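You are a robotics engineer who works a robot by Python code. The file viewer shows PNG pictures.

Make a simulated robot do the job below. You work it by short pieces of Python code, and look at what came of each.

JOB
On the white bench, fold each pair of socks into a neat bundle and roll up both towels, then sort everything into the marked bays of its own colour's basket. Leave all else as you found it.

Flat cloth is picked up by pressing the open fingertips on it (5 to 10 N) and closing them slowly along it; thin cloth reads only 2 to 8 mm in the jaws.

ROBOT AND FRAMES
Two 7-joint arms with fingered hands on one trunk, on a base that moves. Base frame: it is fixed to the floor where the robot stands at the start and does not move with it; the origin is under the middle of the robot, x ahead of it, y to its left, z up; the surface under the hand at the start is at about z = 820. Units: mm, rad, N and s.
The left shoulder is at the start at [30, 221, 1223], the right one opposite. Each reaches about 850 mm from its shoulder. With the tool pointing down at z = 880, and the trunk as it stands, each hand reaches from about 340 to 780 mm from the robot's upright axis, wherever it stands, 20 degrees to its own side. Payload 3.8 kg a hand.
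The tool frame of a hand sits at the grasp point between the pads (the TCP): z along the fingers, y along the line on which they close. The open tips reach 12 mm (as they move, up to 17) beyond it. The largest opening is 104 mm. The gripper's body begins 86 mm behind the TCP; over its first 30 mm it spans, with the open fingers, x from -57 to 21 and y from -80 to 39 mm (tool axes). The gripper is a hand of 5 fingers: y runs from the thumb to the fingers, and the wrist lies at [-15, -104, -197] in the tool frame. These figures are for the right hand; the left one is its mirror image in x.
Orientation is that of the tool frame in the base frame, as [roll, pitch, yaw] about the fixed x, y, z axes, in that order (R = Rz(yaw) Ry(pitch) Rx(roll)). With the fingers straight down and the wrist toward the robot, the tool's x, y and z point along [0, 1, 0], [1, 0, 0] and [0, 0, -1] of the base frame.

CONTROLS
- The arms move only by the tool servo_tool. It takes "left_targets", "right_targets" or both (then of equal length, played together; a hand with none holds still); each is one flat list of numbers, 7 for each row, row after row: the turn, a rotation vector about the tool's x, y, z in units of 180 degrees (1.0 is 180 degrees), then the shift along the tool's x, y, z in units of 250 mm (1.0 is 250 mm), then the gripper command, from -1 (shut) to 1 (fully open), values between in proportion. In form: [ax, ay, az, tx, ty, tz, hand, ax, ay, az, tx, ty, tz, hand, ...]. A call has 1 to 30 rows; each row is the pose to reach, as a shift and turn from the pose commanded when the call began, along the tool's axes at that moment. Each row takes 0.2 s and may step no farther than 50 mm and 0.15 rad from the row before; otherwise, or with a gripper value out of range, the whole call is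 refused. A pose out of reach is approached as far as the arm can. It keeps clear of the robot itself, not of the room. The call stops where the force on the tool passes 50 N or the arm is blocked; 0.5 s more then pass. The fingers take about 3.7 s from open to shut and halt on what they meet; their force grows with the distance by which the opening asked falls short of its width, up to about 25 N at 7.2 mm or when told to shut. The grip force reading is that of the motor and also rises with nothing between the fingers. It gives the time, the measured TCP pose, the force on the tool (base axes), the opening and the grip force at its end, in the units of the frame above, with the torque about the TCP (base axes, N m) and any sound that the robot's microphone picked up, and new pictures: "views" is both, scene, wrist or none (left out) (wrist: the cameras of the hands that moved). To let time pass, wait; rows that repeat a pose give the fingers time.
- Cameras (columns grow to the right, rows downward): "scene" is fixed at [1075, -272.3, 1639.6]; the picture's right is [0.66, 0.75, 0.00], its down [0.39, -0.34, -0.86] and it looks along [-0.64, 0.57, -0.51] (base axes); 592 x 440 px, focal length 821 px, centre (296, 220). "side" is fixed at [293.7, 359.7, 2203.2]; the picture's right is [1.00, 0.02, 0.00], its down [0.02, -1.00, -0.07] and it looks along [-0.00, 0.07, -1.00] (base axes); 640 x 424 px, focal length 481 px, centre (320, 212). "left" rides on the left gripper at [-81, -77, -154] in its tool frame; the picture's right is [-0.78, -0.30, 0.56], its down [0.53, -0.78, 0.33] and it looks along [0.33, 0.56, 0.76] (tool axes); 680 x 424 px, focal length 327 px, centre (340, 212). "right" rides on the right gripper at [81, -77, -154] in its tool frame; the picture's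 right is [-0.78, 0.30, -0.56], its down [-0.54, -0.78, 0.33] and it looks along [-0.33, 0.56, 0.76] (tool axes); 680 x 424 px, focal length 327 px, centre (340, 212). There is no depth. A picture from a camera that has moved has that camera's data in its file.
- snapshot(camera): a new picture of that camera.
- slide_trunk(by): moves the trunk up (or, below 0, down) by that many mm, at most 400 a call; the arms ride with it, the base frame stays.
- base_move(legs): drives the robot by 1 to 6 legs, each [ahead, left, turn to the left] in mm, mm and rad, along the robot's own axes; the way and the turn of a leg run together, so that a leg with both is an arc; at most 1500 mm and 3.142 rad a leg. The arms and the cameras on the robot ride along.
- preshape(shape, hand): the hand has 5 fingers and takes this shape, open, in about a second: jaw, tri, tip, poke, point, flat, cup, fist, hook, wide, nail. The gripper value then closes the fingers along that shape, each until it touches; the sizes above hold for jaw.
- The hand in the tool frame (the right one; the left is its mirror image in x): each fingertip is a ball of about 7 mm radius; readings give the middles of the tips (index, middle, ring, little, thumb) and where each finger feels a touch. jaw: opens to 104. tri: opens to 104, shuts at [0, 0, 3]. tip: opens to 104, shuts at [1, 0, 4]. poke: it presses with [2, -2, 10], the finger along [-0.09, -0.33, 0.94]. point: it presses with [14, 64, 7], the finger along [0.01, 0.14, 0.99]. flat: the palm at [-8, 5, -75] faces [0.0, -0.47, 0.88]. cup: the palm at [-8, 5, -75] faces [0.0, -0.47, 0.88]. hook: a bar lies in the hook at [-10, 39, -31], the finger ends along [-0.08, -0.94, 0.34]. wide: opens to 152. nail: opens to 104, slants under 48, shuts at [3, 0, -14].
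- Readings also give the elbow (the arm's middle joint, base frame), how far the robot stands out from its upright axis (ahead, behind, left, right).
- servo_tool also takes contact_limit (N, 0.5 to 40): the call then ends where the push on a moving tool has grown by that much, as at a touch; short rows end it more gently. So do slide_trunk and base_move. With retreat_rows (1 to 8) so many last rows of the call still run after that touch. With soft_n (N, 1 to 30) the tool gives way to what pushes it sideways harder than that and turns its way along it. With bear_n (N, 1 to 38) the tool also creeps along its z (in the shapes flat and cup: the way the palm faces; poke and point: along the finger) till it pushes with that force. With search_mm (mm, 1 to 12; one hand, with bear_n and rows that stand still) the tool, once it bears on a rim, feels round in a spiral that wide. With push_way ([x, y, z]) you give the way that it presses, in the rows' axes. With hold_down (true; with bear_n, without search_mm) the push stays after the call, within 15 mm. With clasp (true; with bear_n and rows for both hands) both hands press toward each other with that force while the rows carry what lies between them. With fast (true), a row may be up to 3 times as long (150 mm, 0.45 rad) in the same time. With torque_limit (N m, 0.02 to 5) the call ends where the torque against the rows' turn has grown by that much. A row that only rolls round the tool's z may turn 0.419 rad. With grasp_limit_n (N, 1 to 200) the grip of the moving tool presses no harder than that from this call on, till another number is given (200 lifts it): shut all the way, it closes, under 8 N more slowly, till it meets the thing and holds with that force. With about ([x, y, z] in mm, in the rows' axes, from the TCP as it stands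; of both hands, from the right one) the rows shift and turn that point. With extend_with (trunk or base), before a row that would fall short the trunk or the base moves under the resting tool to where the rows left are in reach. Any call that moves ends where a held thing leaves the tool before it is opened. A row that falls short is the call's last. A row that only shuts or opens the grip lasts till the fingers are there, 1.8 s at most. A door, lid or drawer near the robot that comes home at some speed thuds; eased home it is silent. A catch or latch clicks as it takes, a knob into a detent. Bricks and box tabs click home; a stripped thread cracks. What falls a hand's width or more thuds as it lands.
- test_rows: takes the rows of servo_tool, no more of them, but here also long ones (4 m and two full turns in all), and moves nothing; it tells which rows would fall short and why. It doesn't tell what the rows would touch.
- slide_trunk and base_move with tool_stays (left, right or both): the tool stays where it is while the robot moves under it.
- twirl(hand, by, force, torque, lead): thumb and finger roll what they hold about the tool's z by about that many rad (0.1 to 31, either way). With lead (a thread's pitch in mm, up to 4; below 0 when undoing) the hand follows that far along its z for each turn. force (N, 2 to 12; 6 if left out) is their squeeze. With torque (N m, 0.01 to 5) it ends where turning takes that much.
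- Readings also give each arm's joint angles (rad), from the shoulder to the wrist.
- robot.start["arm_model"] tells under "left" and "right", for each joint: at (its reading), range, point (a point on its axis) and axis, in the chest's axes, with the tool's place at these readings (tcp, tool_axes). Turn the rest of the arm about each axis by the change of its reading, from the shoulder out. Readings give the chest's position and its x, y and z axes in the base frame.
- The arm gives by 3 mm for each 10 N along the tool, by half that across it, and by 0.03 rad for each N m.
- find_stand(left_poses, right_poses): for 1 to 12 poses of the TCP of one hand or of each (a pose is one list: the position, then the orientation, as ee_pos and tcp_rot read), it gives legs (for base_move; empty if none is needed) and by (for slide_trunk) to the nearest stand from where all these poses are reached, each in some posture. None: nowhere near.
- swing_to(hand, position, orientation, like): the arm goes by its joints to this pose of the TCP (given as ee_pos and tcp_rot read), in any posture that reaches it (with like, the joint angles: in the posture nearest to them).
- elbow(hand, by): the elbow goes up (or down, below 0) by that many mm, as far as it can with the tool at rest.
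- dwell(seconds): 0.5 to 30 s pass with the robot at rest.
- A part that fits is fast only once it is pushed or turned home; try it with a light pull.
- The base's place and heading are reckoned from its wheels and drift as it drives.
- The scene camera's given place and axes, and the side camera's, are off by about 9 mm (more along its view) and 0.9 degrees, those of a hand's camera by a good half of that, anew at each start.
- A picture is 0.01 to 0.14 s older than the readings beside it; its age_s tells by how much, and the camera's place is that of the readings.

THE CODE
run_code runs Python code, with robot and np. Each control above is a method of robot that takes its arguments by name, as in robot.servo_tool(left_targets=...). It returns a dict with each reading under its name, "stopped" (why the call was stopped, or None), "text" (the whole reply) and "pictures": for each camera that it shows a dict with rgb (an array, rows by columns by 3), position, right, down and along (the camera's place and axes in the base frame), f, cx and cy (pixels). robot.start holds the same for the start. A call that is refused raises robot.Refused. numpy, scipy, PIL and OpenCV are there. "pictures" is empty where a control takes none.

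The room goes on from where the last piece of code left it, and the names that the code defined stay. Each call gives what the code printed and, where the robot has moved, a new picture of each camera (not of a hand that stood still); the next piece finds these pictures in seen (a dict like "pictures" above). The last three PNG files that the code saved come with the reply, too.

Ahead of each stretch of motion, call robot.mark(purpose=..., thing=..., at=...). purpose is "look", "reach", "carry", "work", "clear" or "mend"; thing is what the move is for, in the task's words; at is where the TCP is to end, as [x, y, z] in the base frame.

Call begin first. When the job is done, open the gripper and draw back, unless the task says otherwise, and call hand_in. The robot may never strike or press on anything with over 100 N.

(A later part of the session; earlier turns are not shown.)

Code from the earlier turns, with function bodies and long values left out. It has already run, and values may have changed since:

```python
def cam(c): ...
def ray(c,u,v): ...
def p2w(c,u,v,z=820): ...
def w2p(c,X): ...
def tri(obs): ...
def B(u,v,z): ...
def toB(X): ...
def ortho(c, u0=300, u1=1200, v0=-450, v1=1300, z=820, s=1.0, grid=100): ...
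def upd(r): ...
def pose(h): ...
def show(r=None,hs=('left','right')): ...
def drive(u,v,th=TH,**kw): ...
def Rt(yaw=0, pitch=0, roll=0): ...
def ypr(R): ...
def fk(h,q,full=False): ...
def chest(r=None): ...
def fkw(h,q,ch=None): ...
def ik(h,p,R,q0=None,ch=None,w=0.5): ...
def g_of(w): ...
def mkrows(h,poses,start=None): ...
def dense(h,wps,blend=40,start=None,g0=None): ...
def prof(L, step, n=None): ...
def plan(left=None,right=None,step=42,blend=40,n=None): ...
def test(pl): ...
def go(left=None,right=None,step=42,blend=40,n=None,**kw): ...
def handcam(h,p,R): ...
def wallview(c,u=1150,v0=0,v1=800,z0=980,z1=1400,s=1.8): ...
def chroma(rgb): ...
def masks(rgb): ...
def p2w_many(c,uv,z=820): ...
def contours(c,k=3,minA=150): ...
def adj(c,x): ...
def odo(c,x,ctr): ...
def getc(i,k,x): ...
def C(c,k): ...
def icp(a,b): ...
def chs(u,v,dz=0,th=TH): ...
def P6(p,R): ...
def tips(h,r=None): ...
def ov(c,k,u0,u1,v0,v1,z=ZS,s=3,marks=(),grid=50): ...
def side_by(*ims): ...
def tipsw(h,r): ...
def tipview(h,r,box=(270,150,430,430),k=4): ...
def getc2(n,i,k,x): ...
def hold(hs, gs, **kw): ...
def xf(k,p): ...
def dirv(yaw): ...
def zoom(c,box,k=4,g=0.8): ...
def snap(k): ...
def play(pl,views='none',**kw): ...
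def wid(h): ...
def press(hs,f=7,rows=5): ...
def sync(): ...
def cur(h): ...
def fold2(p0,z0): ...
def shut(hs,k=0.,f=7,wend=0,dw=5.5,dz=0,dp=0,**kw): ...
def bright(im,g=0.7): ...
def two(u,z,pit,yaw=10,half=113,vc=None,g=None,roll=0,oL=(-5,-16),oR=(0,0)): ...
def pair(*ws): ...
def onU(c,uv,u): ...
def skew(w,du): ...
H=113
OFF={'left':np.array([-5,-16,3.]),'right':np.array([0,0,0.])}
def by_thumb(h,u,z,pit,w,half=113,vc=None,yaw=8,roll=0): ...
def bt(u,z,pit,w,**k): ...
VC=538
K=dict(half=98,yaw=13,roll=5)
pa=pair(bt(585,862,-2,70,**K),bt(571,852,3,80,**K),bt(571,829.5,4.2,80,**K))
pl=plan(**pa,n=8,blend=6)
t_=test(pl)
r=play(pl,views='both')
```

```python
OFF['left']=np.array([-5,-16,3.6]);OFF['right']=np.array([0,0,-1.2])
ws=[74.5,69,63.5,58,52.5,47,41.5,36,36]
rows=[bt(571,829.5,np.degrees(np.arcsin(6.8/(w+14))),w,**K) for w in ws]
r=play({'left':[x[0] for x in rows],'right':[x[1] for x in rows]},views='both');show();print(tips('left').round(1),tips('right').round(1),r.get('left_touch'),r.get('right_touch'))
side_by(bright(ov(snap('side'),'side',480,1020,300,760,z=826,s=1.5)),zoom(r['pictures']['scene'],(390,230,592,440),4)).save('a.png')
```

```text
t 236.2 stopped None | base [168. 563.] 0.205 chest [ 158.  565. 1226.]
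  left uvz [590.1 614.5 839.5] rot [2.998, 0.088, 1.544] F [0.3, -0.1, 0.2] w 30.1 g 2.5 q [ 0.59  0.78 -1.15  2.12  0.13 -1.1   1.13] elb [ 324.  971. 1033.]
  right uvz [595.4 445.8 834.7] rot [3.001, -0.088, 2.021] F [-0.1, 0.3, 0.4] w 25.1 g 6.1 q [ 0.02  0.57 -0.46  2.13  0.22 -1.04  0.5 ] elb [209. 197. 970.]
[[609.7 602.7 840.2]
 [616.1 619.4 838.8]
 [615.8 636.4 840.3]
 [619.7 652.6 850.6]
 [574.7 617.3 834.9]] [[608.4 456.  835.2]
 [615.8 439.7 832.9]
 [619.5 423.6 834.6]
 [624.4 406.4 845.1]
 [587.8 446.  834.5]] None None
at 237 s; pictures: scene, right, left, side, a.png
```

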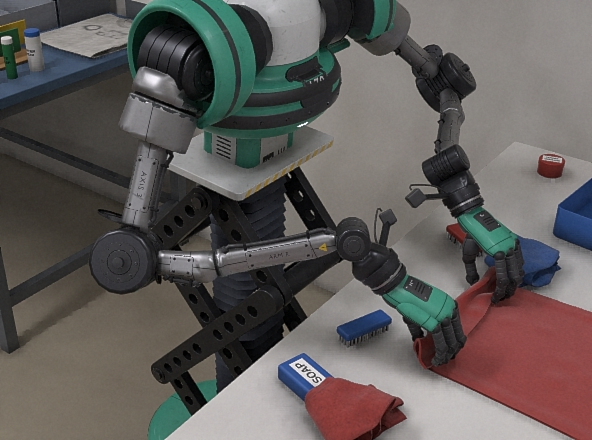

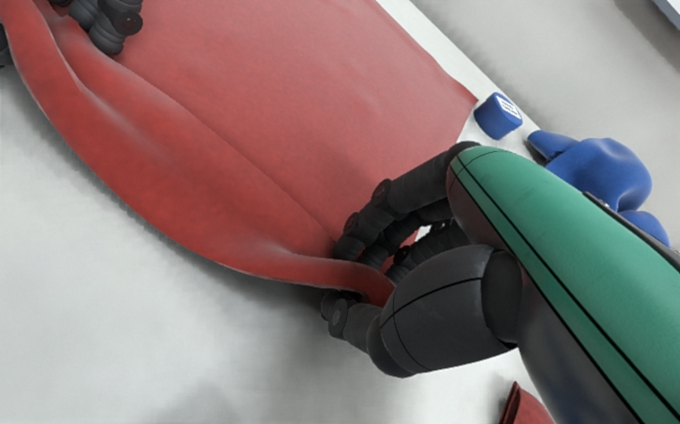

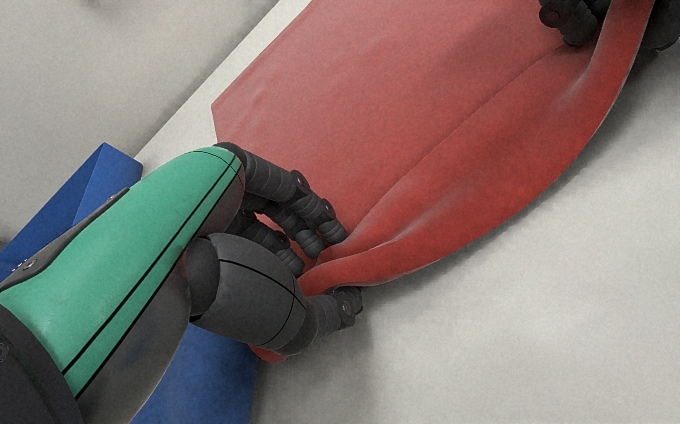

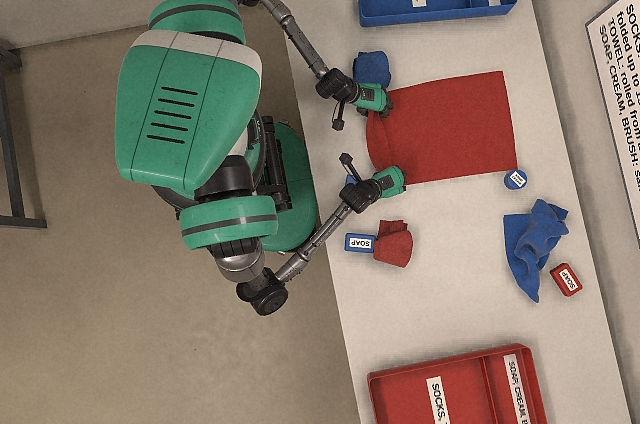

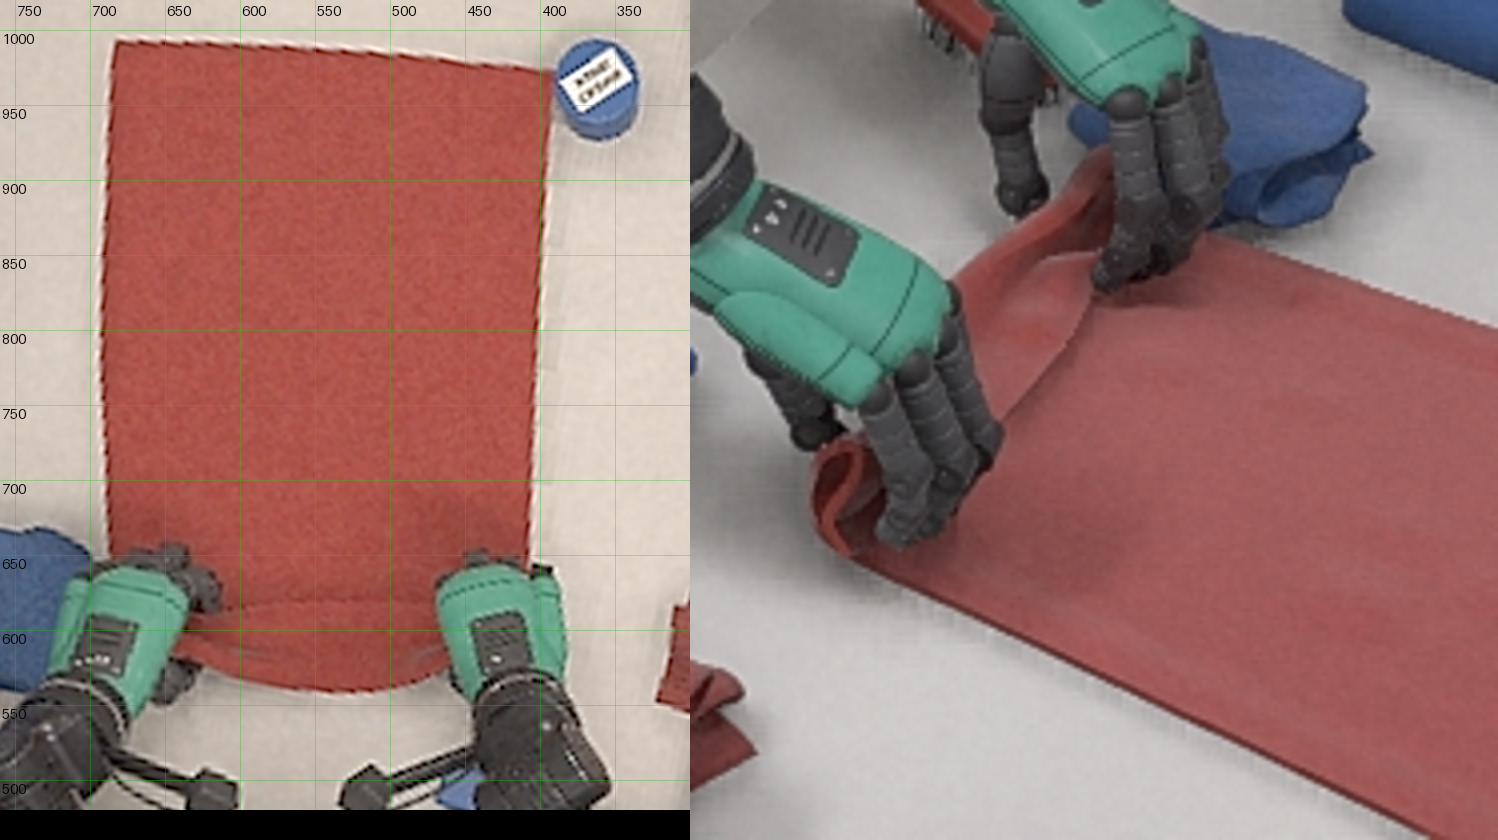

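```python
def by_tcp(h,u,z,pit,w,half=88,vc=None,yaw=13,roll=5):
    s=1 if h=='left' else -1;vc=VC if vc is None else vc
    return (B(u,vc+s*half,z)+B(*OFF[h]),Rt(-s*yaw,pit,-s*roll),None if w is None else g_of(w))
def bc(u,z,pit,w,**k): return (by_tcp('left',u,z,pit,w,**k),by_tcp('right',u,z,pit,w,**k))
def rowsof(rows): return {'left':[x[0] for x in rows],'right':[x[1] for x in rows]}
def look(u0=480,u1=1020,v0=300,v1=760,box=(390,230,592,440),name='a.png'):
    side_by(bright(ov(snap('side'),'side',u0,u1,v0,v1,z=828,s=800/(u1-u0))),zoom(snap('scene'),box,4)).save(name)
robot.mark(purpose='work',thing='red towel, roll',at=B(630,620,848).tolist())
r=play(rowsof([bc(596,840,8,26,half=92),bc(597,843,8,20,half=92),bc(597,843,8,12,half=92),bc(597,843,8,0,half=92),bc(597,843,8,0,half=92)]));show()
pl=plan(**pair(bc(603,857,0,0,half=94,yaw=11),bc(620,857,-20,0,half=95,yaw=10,roll=5),bc(632,849,-33,0,half=95,yaw=8,roll=6)),step=20,blend=6);t_=test(pl)
if 'every row' in t_['text']:
    r=play(pl,views='both');show();look()
```

```text
t 239.3 stopped None | base [168. 563.] 0.205 chest [ 158.  565. 1226.]
  left uvz [592.1 614.  846.5] rot [3.003, 0.083, 1.535] F [0.1, 0.0, -0.1] w 8.7 g 25.0 q [ 0.6   0.78 -1.14  2.12  0.16 -1.11  1.11] elb [ 328.  970. 1036.]
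  right uvz [596.8 446.3 841.4] rot [3.001, -0.088, 2.021] F [-0.2, 0.2, -0.2] w 6.2 g 25.8 q [ 0.03  0.57 -0.46  2.15  0.23 -1.06  0.5 ] elb [212. 196. 970.]
TEST 14 rows: every row is in reach
left fingertips at the last pose, as now bent (base frame): [[496.0, 729.0, 841.0], [492.0, 745.0, 842.0], [489.0, 761.0, 845.0], [494.0, 779.0, 853.0], [482.0, 733.0, 854.0]]
right fingertips at the last pose, as now bent (base frame): [[531.0, 574.0, 839.0], [535.0, 557.0, 838.0], [539.0, 540.0, 841.0], [551.0, 527.0, 850.0], [520.0, 565.0, 850.0]]
t 242.5 stopped None | base [168. 563.] 0.205 chest [ 159.  564. 1226.]
  left uvz [627.1 616.9 852.6] rot [-2.567, 0.088, 1.701] F [0.3, -0.7, -0.1] w 7.6 g 25.2 q [ 0.93  0.44 -1.05  1.51  0.94 -1.56  0.79] elb [ 420.  885. 1056.]
  right uvz [632.  443.2 848.1] rot [-2.563, -0.085, 1.868] F [0.2, 1.7, 0.3] w 2.5 g 25.3 q [ 0.62  0.29 -0.52  1.53  0.57 -1.78  0.42] elb [366. 272. 994.]
at 243 s; pictures: scene, right, left, side, a.png
```

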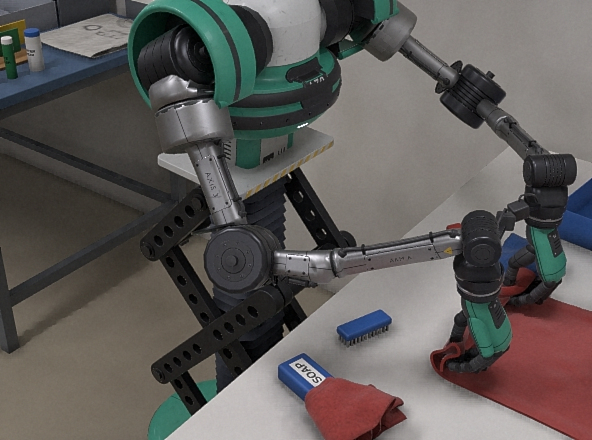

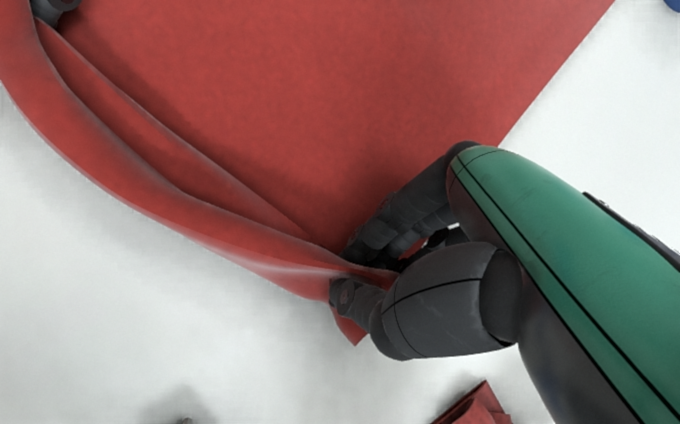

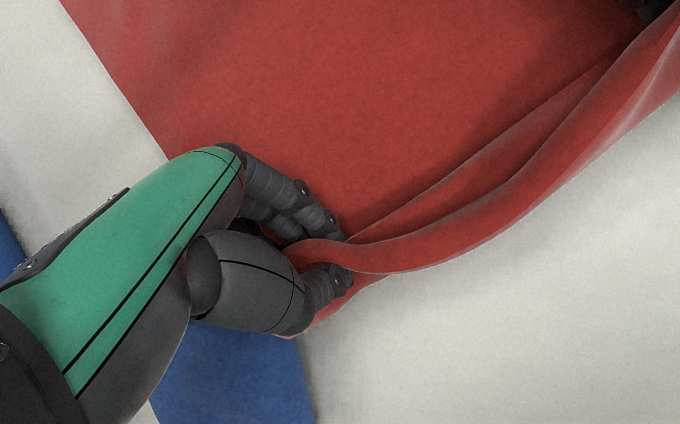

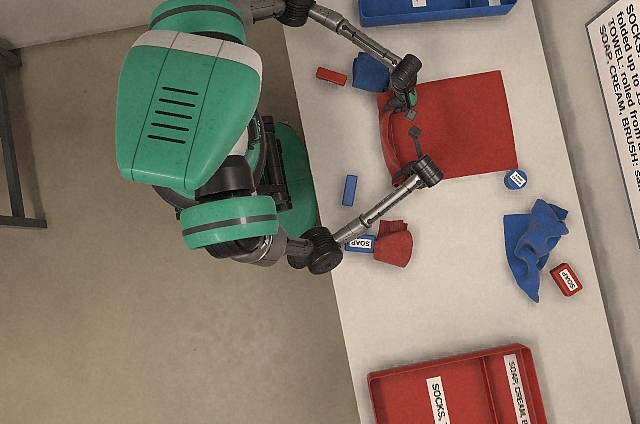

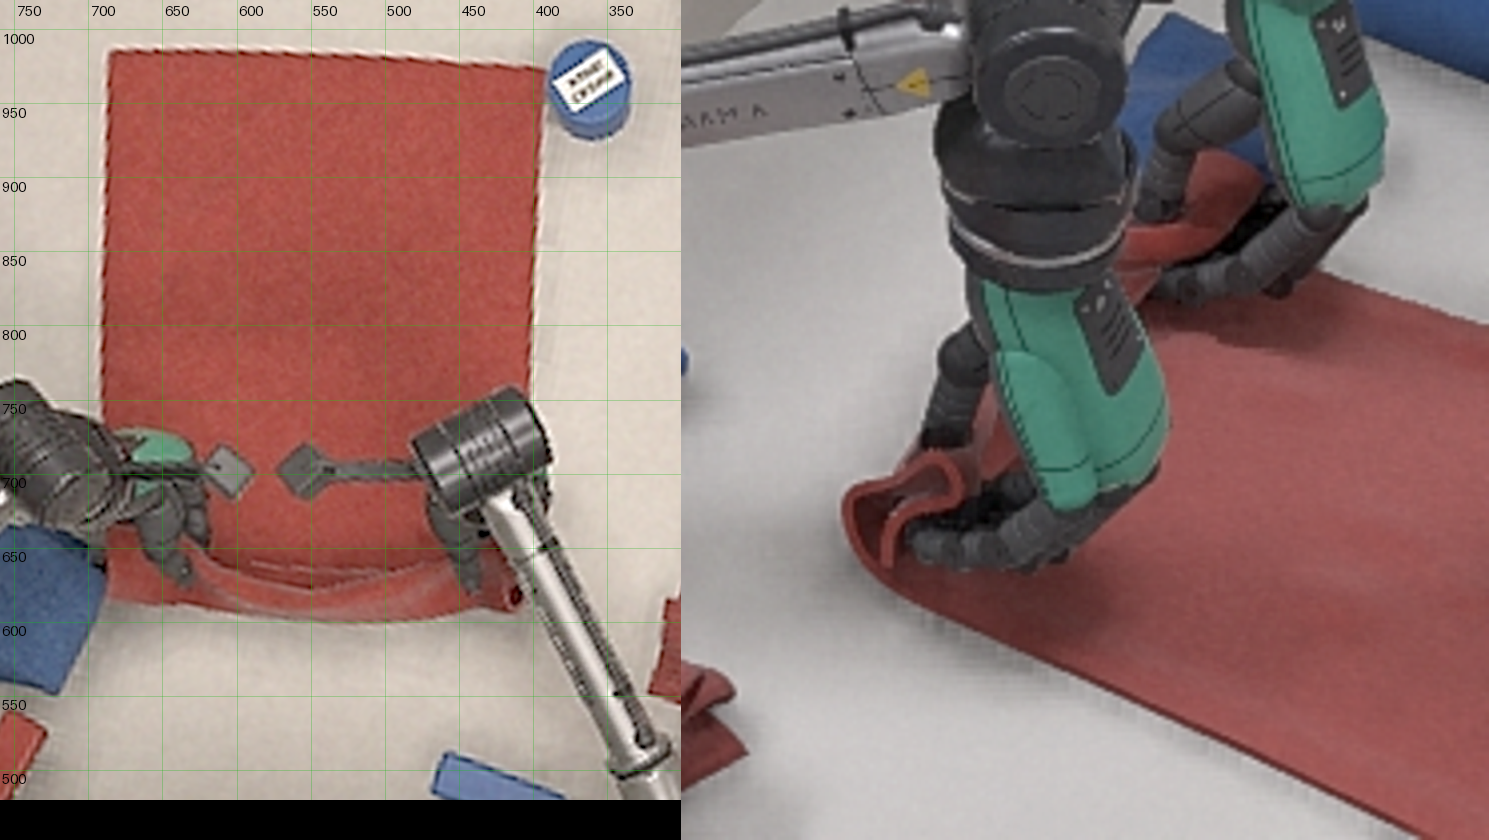

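```python
K=dict(half=94,yaw=10,roll=5)
r=go(**pair(bc(642,848,-33,0,half=94,yaw=8,roll=6)),n=2)
pl=plan(**pair(bt(638,851,-28,14,**K),bt(641,852,-14,36,**K),bt(646,852,-6,58,**K)),n=10,blend=3)
r=play(pl,views='both');show();look()
```

```text
t 246.1 stopped None | base [168. 563.] 0.205 chest [ 159.  564. 1226.]
  left uvz [676.8 609.9 855. ] rot [-3.043, 0.09, 1.613] F [-0.1, 0.0, -0.1] w 56.6 g 0.0 q [ 0.85  0.56 -1.08  1.72  0.58 -1.23  0.88] elb [ 394.  915. 1046.]
  right uvz [682.2 450.  850.5] rot [-3.035, -0.085, 1.947] F [0.2, 0.1, -0.1] w 56.6 g 0.0 q [ 0.46  0.37 -0.51  1.74  0.4  -1.36  0.4 ] elb [326. 248. 977.]
at 246 s; pictures: scene, right, left, side, a.png
```

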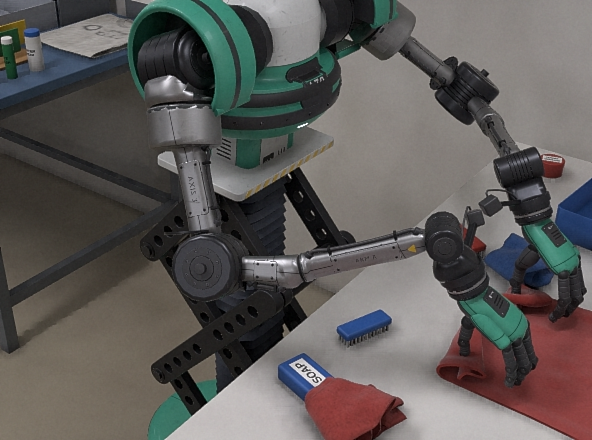

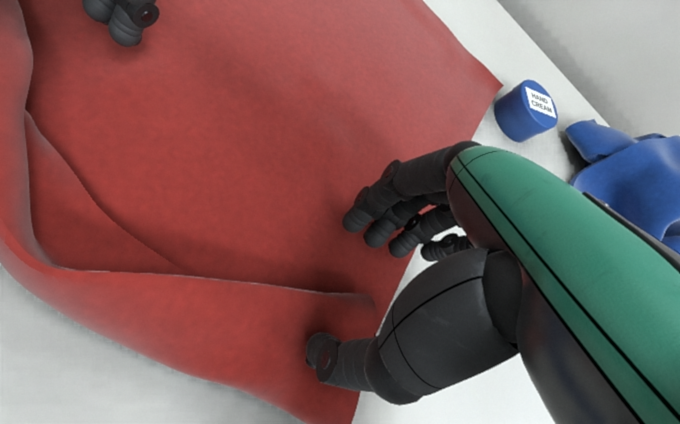

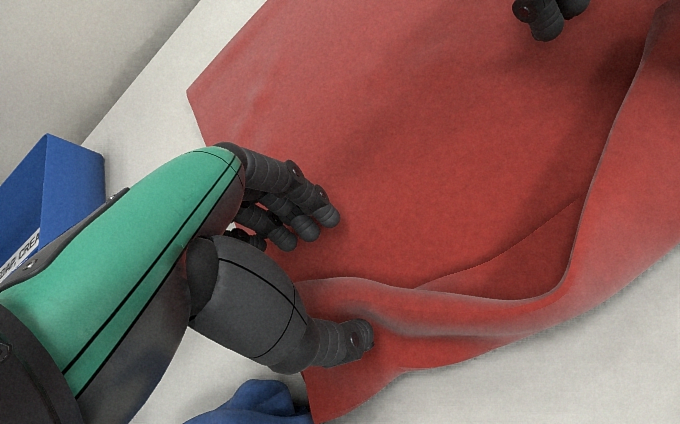

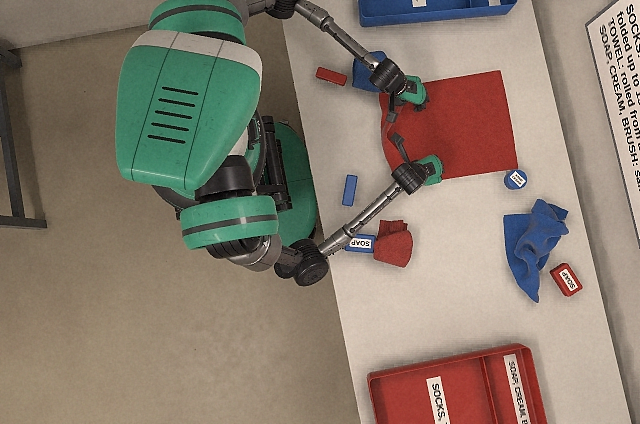

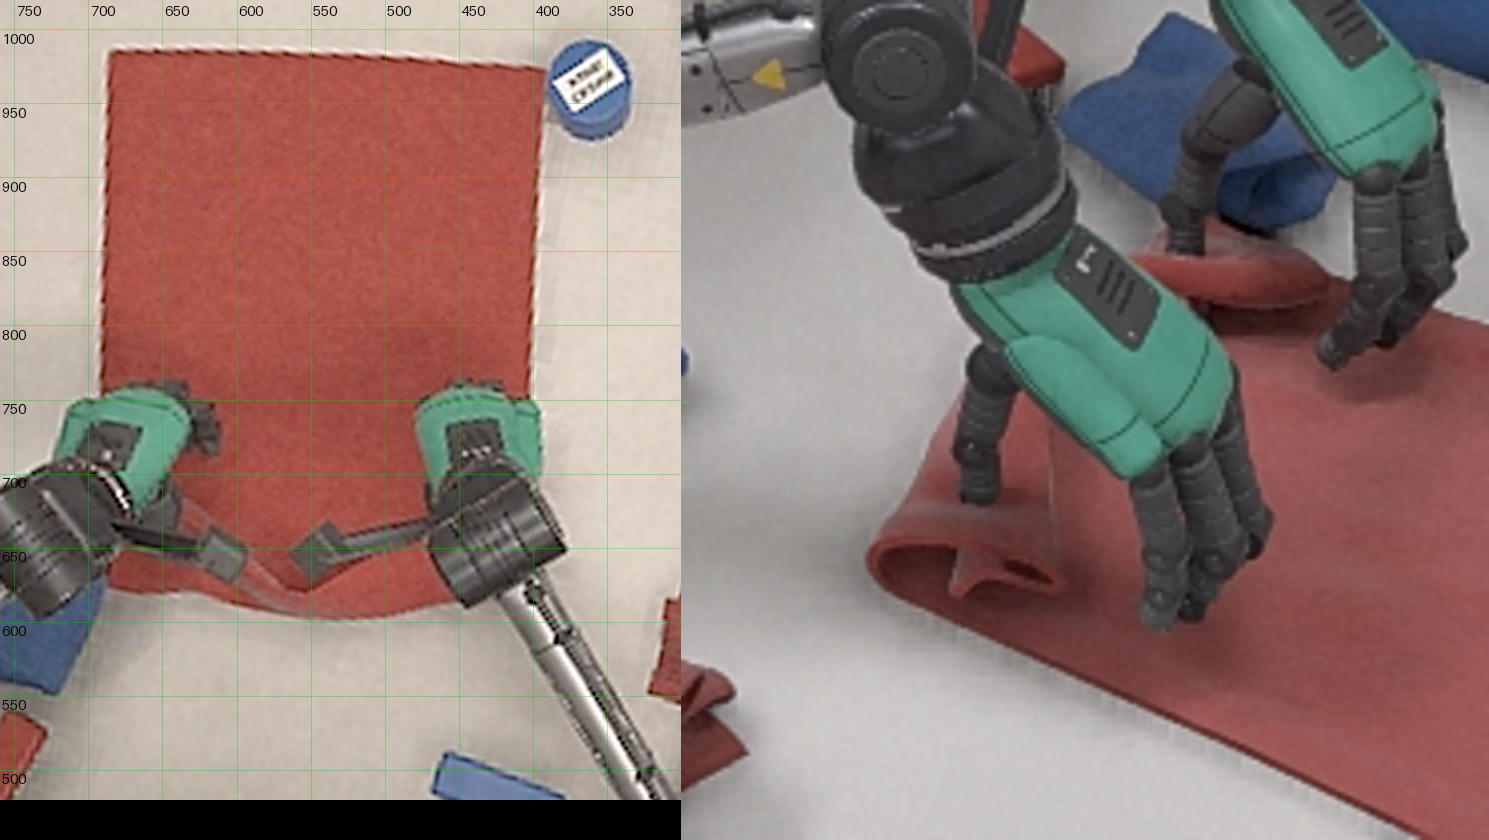

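```python
def thumb_at(h,u,v,z,pit,w,yaw,roll=0):
    R=Rt(yaw,pit,roll);t=B(u,v,z)+B(*OFF[h]);return (t-R@np.array([0,-(w/2+7.5),3.]),R,g_of(w))
pl=plan(left=[thumb_at('left',642,625,885,0,56,-12),thumb_at('left',596,580,885,12,52,-18),thumb_at('left',590,568,846,14,52,-18)],right=[thumb_at('right',645,440,880,-4,58,10,4),thumb_at('right',630,380,900,5,60,12,4)],step=26,blend=12);t_=test(pl)
r=play(pl)
pl=plan(left=[thumb_at('left',612,568,853,13,52,-18),thumb_at('left',640,568,856,12,52,-18),thumb_at('left',655,568,849,12,52,-18)],step=14,blend=6)
r=play(pl,views='both');show();look()
```

```text
TEST 8 rows: every row is in reach
left fingertips at the last pose, as now bent (base frame): [[524.0, 648.0, 865.0], [526.0, 665.0, 865.0], [527.0, 682.0, 869.0], [528.0, 696.0, 882.0], [454.0, 662.0, 849.0]]
right fingertips at the last pose, as now bent (base frame): [[602.0, 538.0, 904.0], [608.0, 522.0, 904.0], [616.0, 507.0, 906.0], [622.0, 494.0, 917.0], [538.0, 503.0, 898.0]]
t 250.0 stopped None | base [168. 563.] 0.205 chest [ 158.  564. 1226.]
  left uvz [680.3 541.7 863.1] rot [2.93, -0.002, 1.465] F [-0.1, 0.4, 0.0] w 52.4 g 0.1 q [ 0.84  0.48 -1.23  1.78  0.18 -1.09  1.01] elb [ 398.  893. 1036.]
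  right uvz [666.1 387.7 904.1] rot [3.056, -0.073, 1.99] F [0.2, 0.3, -0.4] w 58.9 g 0.2 q [ 0.28  0.57 -0.32  2.02  0.5  -1.25  0.34] elb [276. 193. 985.]
at 250 s; pictures: scene, right, left, side, a.png
```

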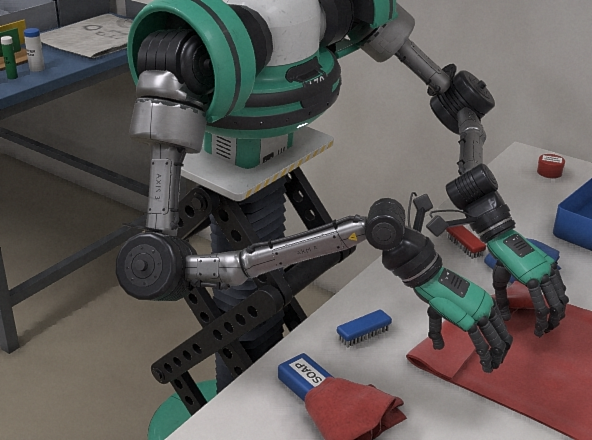

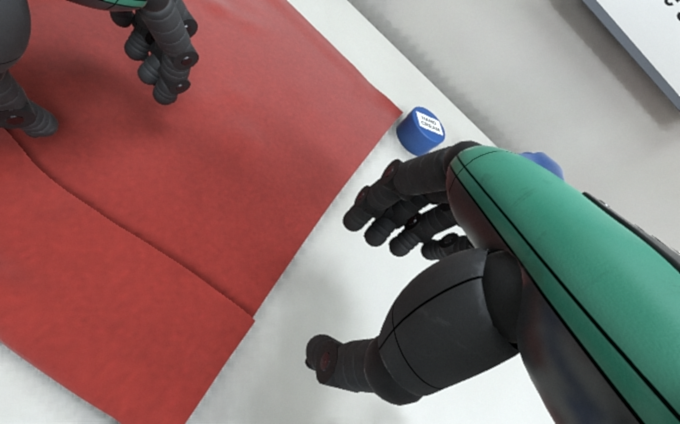

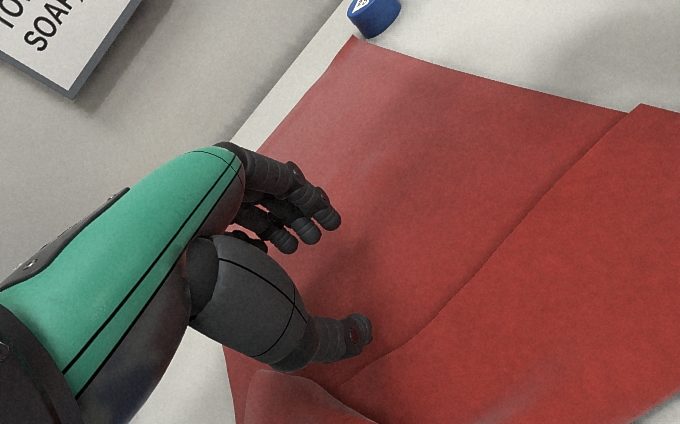

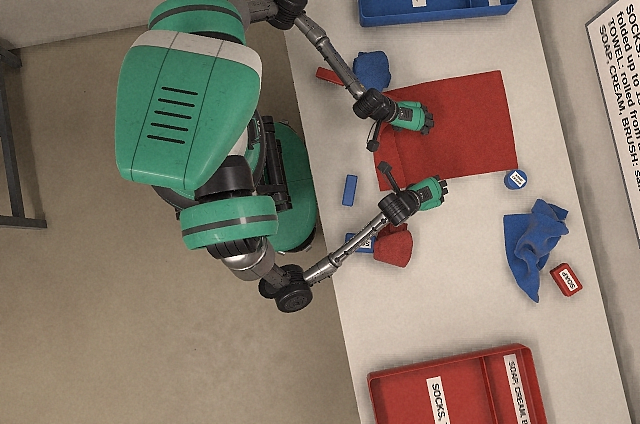

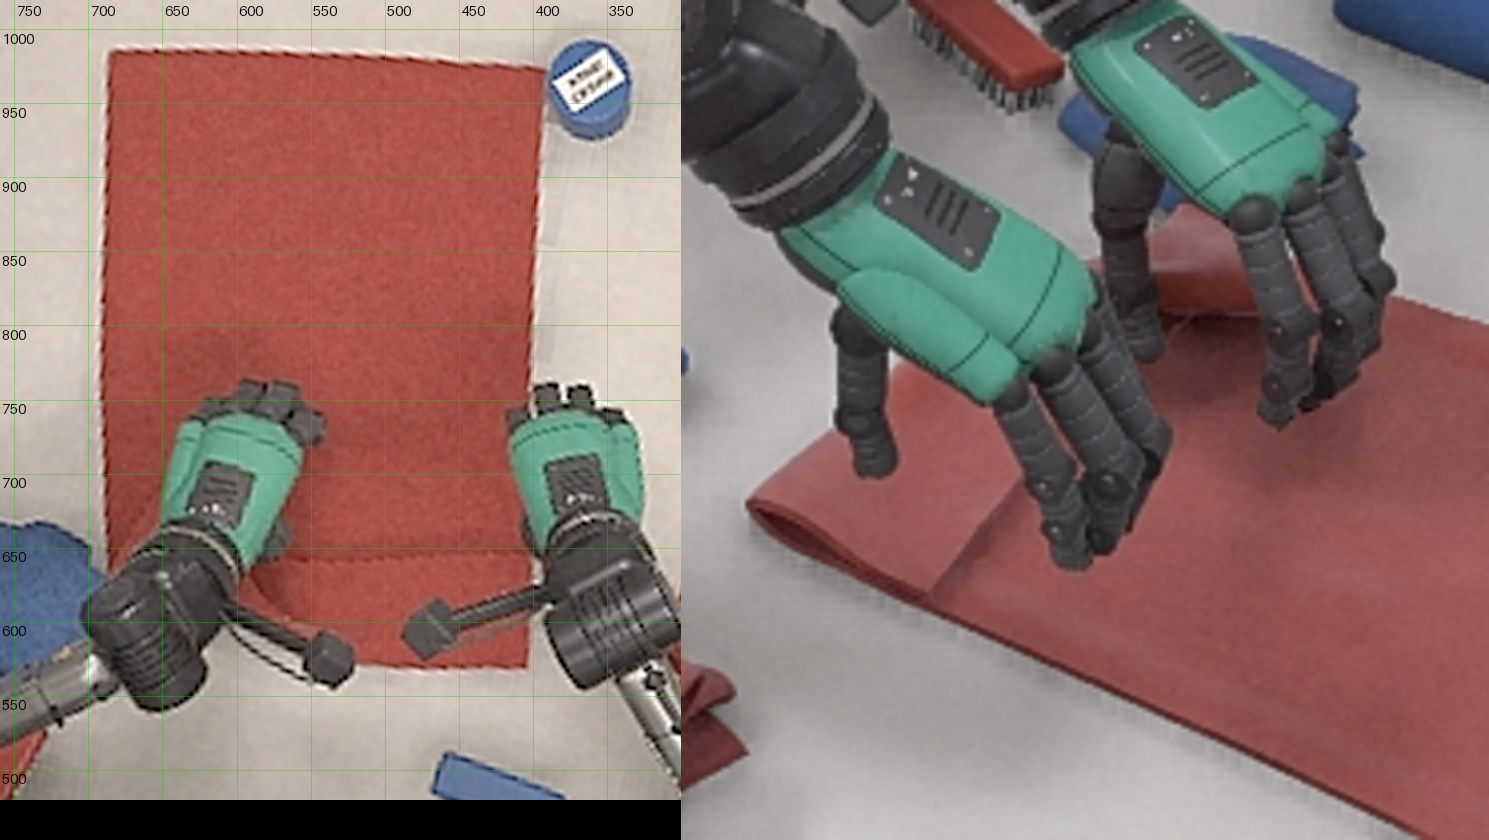

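```python
import inspect
show()
```

```text
t 250.0 stopped None | base [168. 563.] 0.205 chest [ 158.  564. 1226.]
  left uvz [680.3 541.7 863.1] rot [2.93, -0.002, 1.465] F [-0.1, 0.4, 0.0] w 52.4 g 0.1 q [ 0.84  0.48 -1.23  1.78  0.18 -1.09  1.01] elb [ 398.  893. 1036.]
  right uvz [666.1 387.7 904.1] rot [3.056, -0.073, 1.99] F [0.2, 0.3, -0.4] w 58.9 g 0.2 q [ 0.28  0.57 -0.32  2.02  0.5  -1.25  0.34] elb [276. 193. 985.]
at 250 s; pictures: none, as the robot has not moved
```

```python
look()
l=snap('left');r=snap('right')
side_by(zoom(l,(0,0,680,424),1),zoom(r,(0,0,680,424),1)).save('b.png')
s=snap('scene');sd=snap('side')
side_by(zoom(s,(0,0,592,440),2),zoom(sd,(0,0,640,424),2)).save('c.png')
```

```text
at 250 s; pictures: a.png, b.png
```

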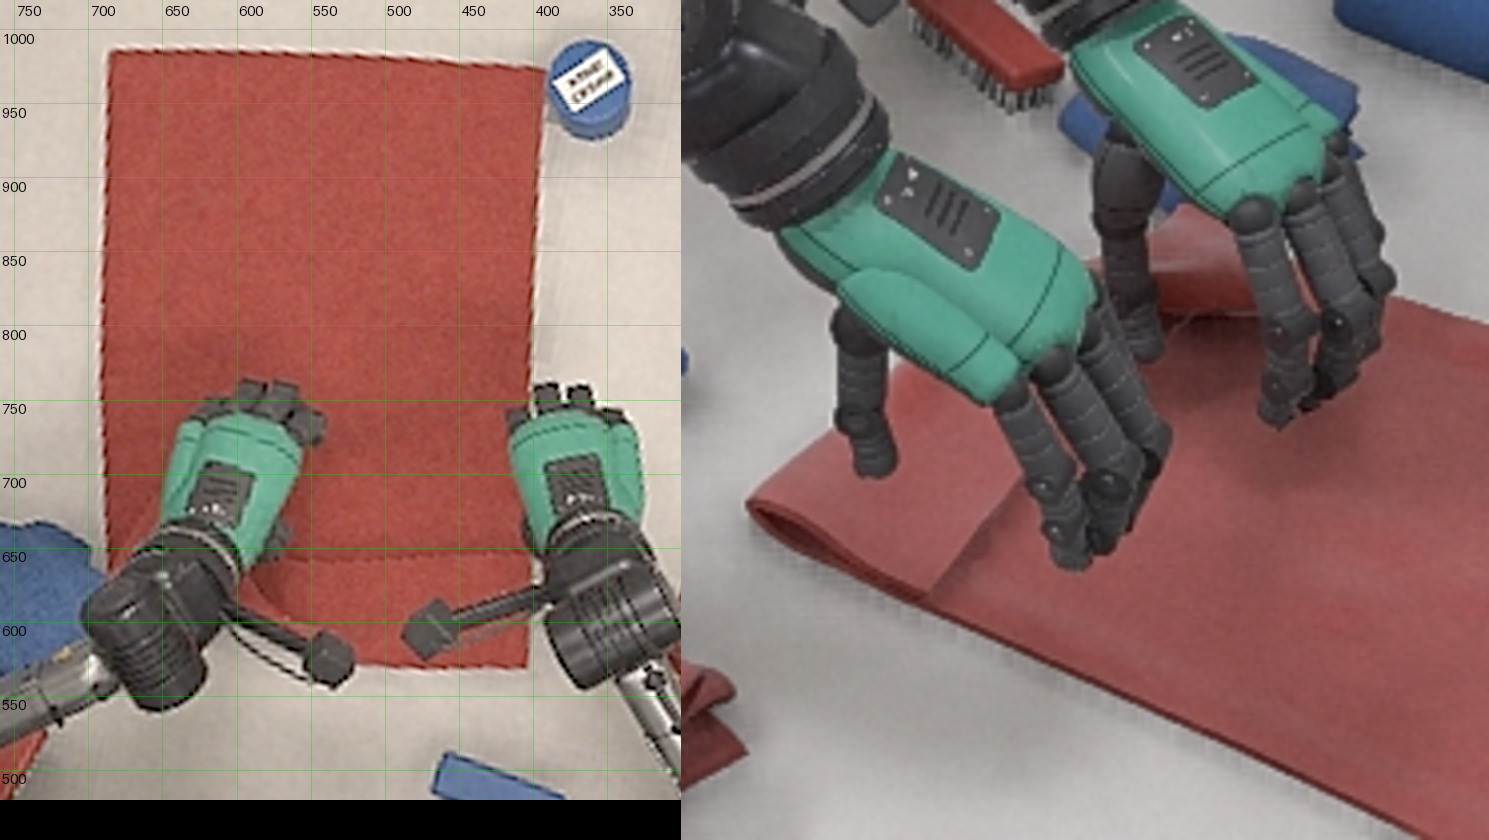

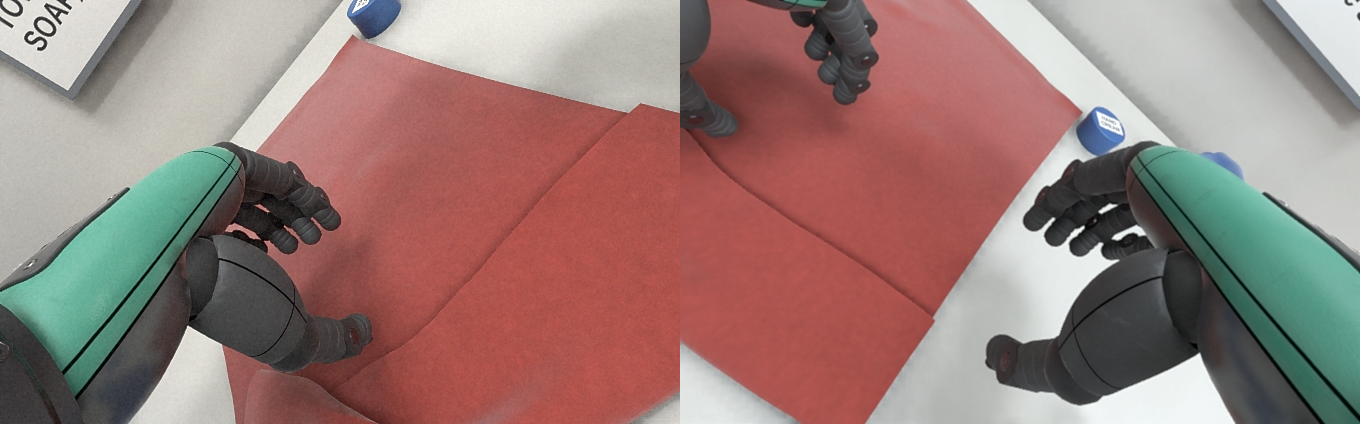

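View /tmp/c.png

```text
The path /tmp/c.png does not exist. Please provide a valid path.
```

```python
import os;print(os.getcwd())
zoom(s,(0,0,592,440),2).save('c.png')
zoom(sd,(0,0,640,424),2).save('d.png')
```

```text
/workdir/runs/start0
at 250 s; pictures: c.png, d.png
```

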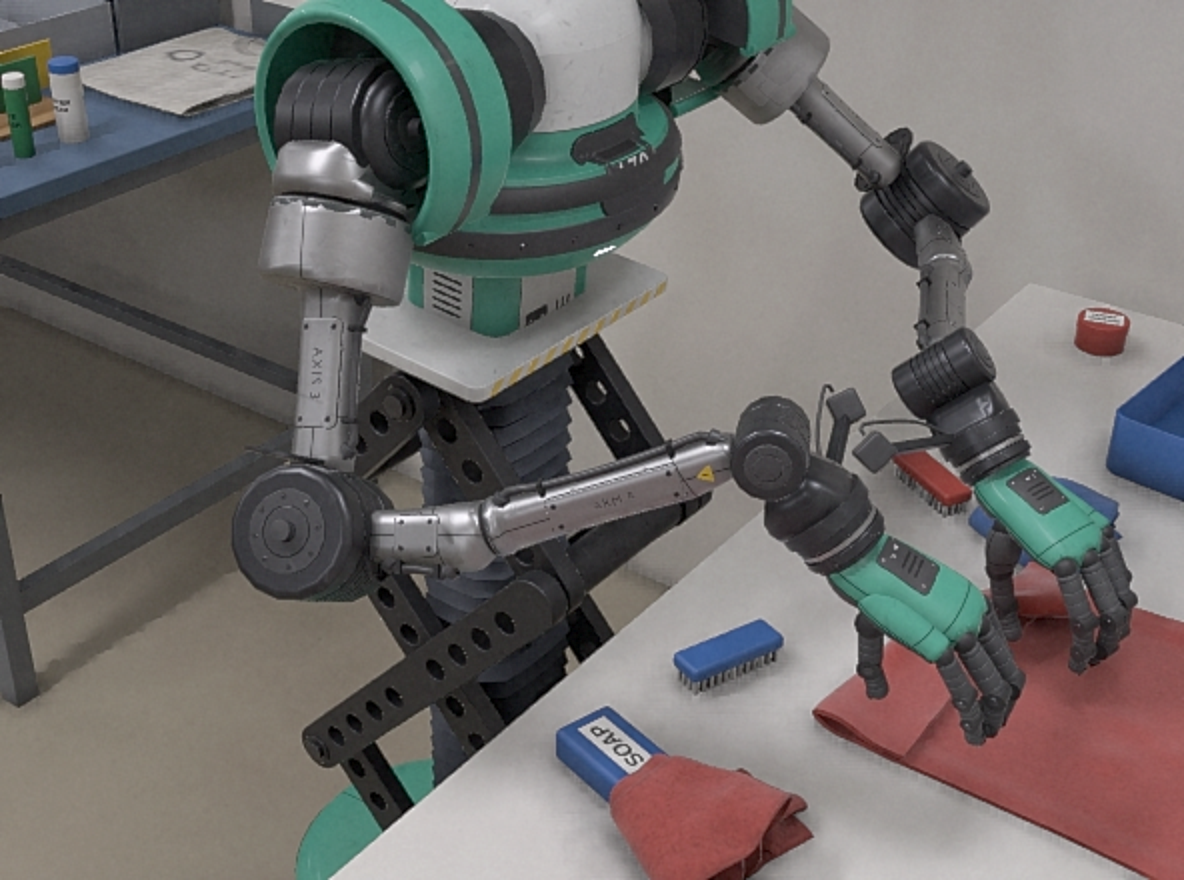

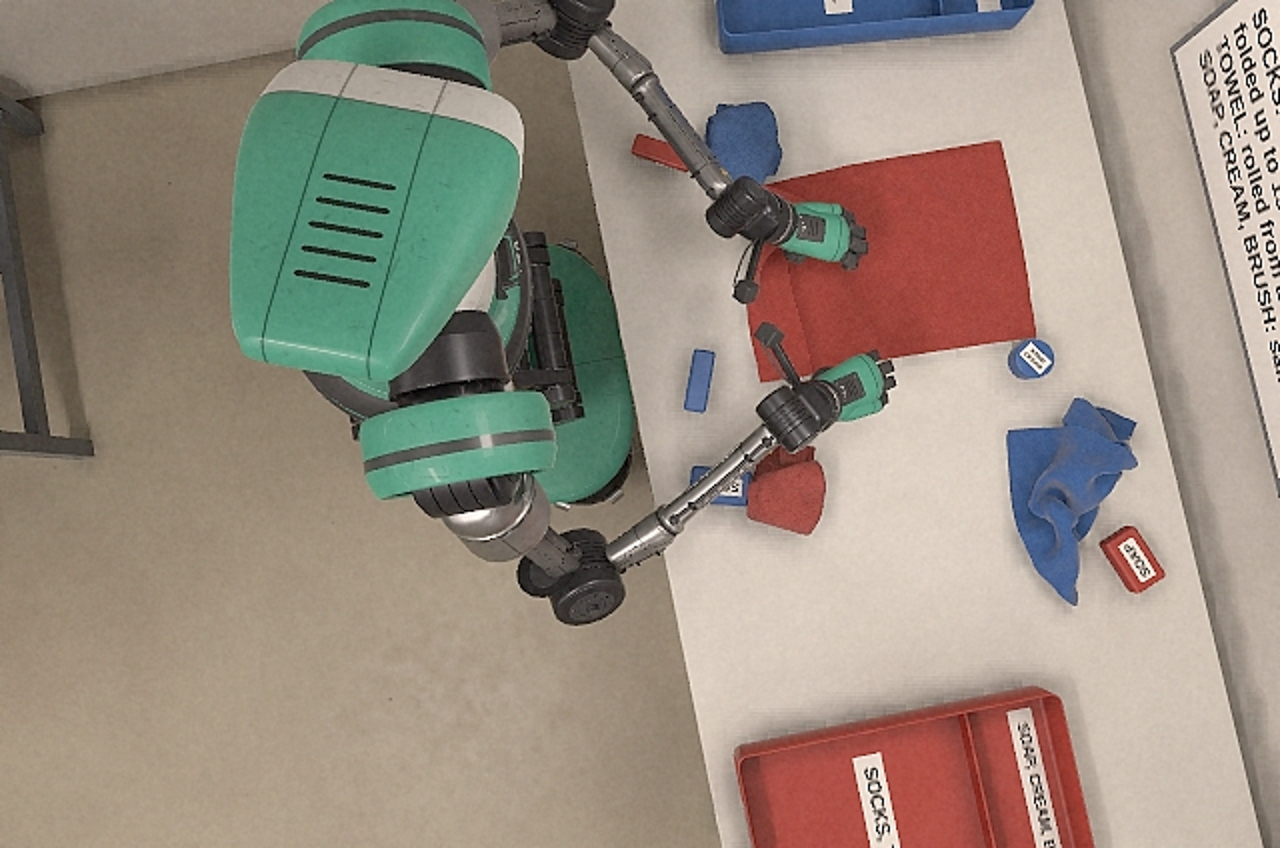

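```python
VC=535
def camgap(w):
    a=w[0][0]+w[0][1]@np.array([-81,-77,-154.]);b=w[1][0]+w[1][1]@np.array([81,-77,-154.])
    return np.round(toB(a)-toB(b))
print('now',camgap(((pose('left')),(pose('right')))))
w1=bc(660,900,8,70,half=72,vc=520,yaw=15,roll=6)
w2=bc(606,900,8,96,half=68,vc=535,yaw=15,roll=10)
print(camgap(w1),camgap(w2))
pl=plan(**pair(w1,w2),step=30)
for a,b in zip(pl['left'],pl['right']): print(np.round(toB(a[0])),np.round(toB(b[0])),camgap((a,b)))
t=test(pl);print(t['text'][:300])
```

```text
now [-11.  60. -59.]
[-5. 55.  5.] [-5. 69.  5.]
[674. 551. 874.] [665. 404. 903.] [ -9.  59. -42.]
[658. 565. 890.] [657. 430. 901.] [ -7.  57. -16.]
[638. 577. 900.] [642. 449. 899.] [-6. 60. -1.]
[614. 584. 904.] [619. 463. 899.] [-5. 66.  5.]
[601. 587. 904.] [606. 467. 899.] [-5. 69.  5.]
TEST 5 rows: every row is in reach
left fingertips at the last pose, as now bent (base frame): [[498.0, 691.0, 905.0], [500.0, 708.0, 902.0], [501.0, 724.0, 903.0], [502.0, 741.0, 912.0], [432.0, 701.0, 896.0]]
right fingertips at the last pose, as now bent (base frame): [[525.0, 605.0, 902.0], [532.0, 590.0, 899.0], [541.0, 575.0, 900.0], [549.0, 561.0, 909.0], [462.0, 566.0, 891.0]]
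every row is in reach
left fingertips at the last pose, as now bent (base frame): [[498.0, 691.0, 905.0], [500.0, 708.0, 902.0], [501.0, 724.0, 903.0], [502.0, 741.0, 912.0], [432.0, 701.0, 896.0]]
right fingertips at the last pose, as now bent (base frame): [[525.0, 605.0, 902.0], [532.0, 590.0, 89
at 250 s; pictures: scene, side
```

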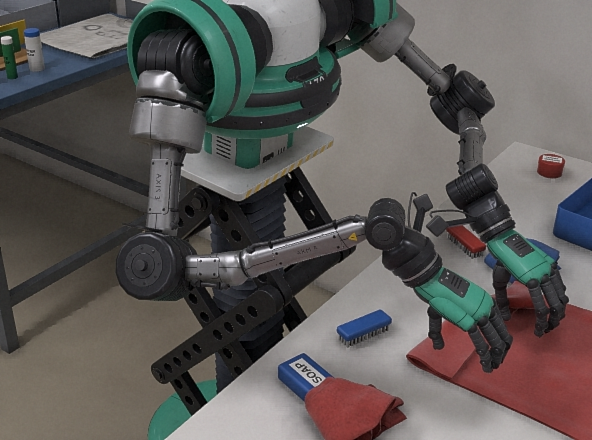

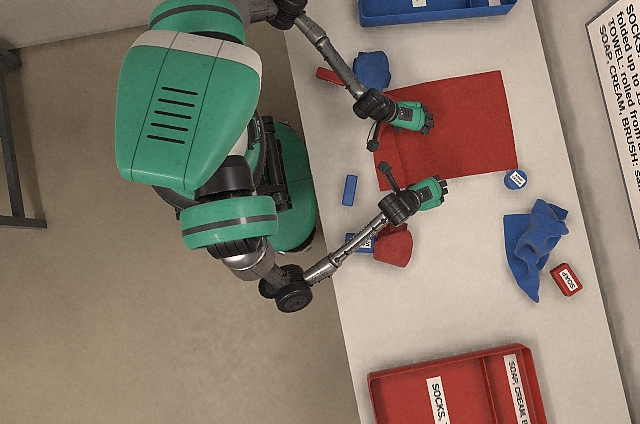

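```python
robot.mark(purpose='reach',thing='red towel near fold',at=[float(x) for x in B(606,467,900)])
r=play(pl);show()
look()
l=snap('left');rr=snap('right')
side_by(zoom(l,(0,0,680,424),1),zoom(rr,(0,0,680,424),1)).save('b.png')
```

```text
t 251.5 stopped None | base [168. 563.] 0.205 chest [ 158.  564. 1226.]
  left uvz [601.  587.1 903.3] rot [3.003, 0.173, 1.498] F [0.5, 0.2, -0.1] w 94.8 g 0.1 q [ 0.72  0.76 -1.11  2.17  0.35 -1.14  1.09] elb [ 352.  966. 1049.]
  right uvz [606.2 466.3 898.7] rot [2.996, -0.175, 2.074] F [0.1, 0.7, -0.2] w 94.8 g 0.1 q [ 0.12  0.52 -0.39  2.2   0.4  -1.19  0.43] elb [237. 208. 966.]
at 252 s; pictures: scene, right, left, side, a.png, b.png
```

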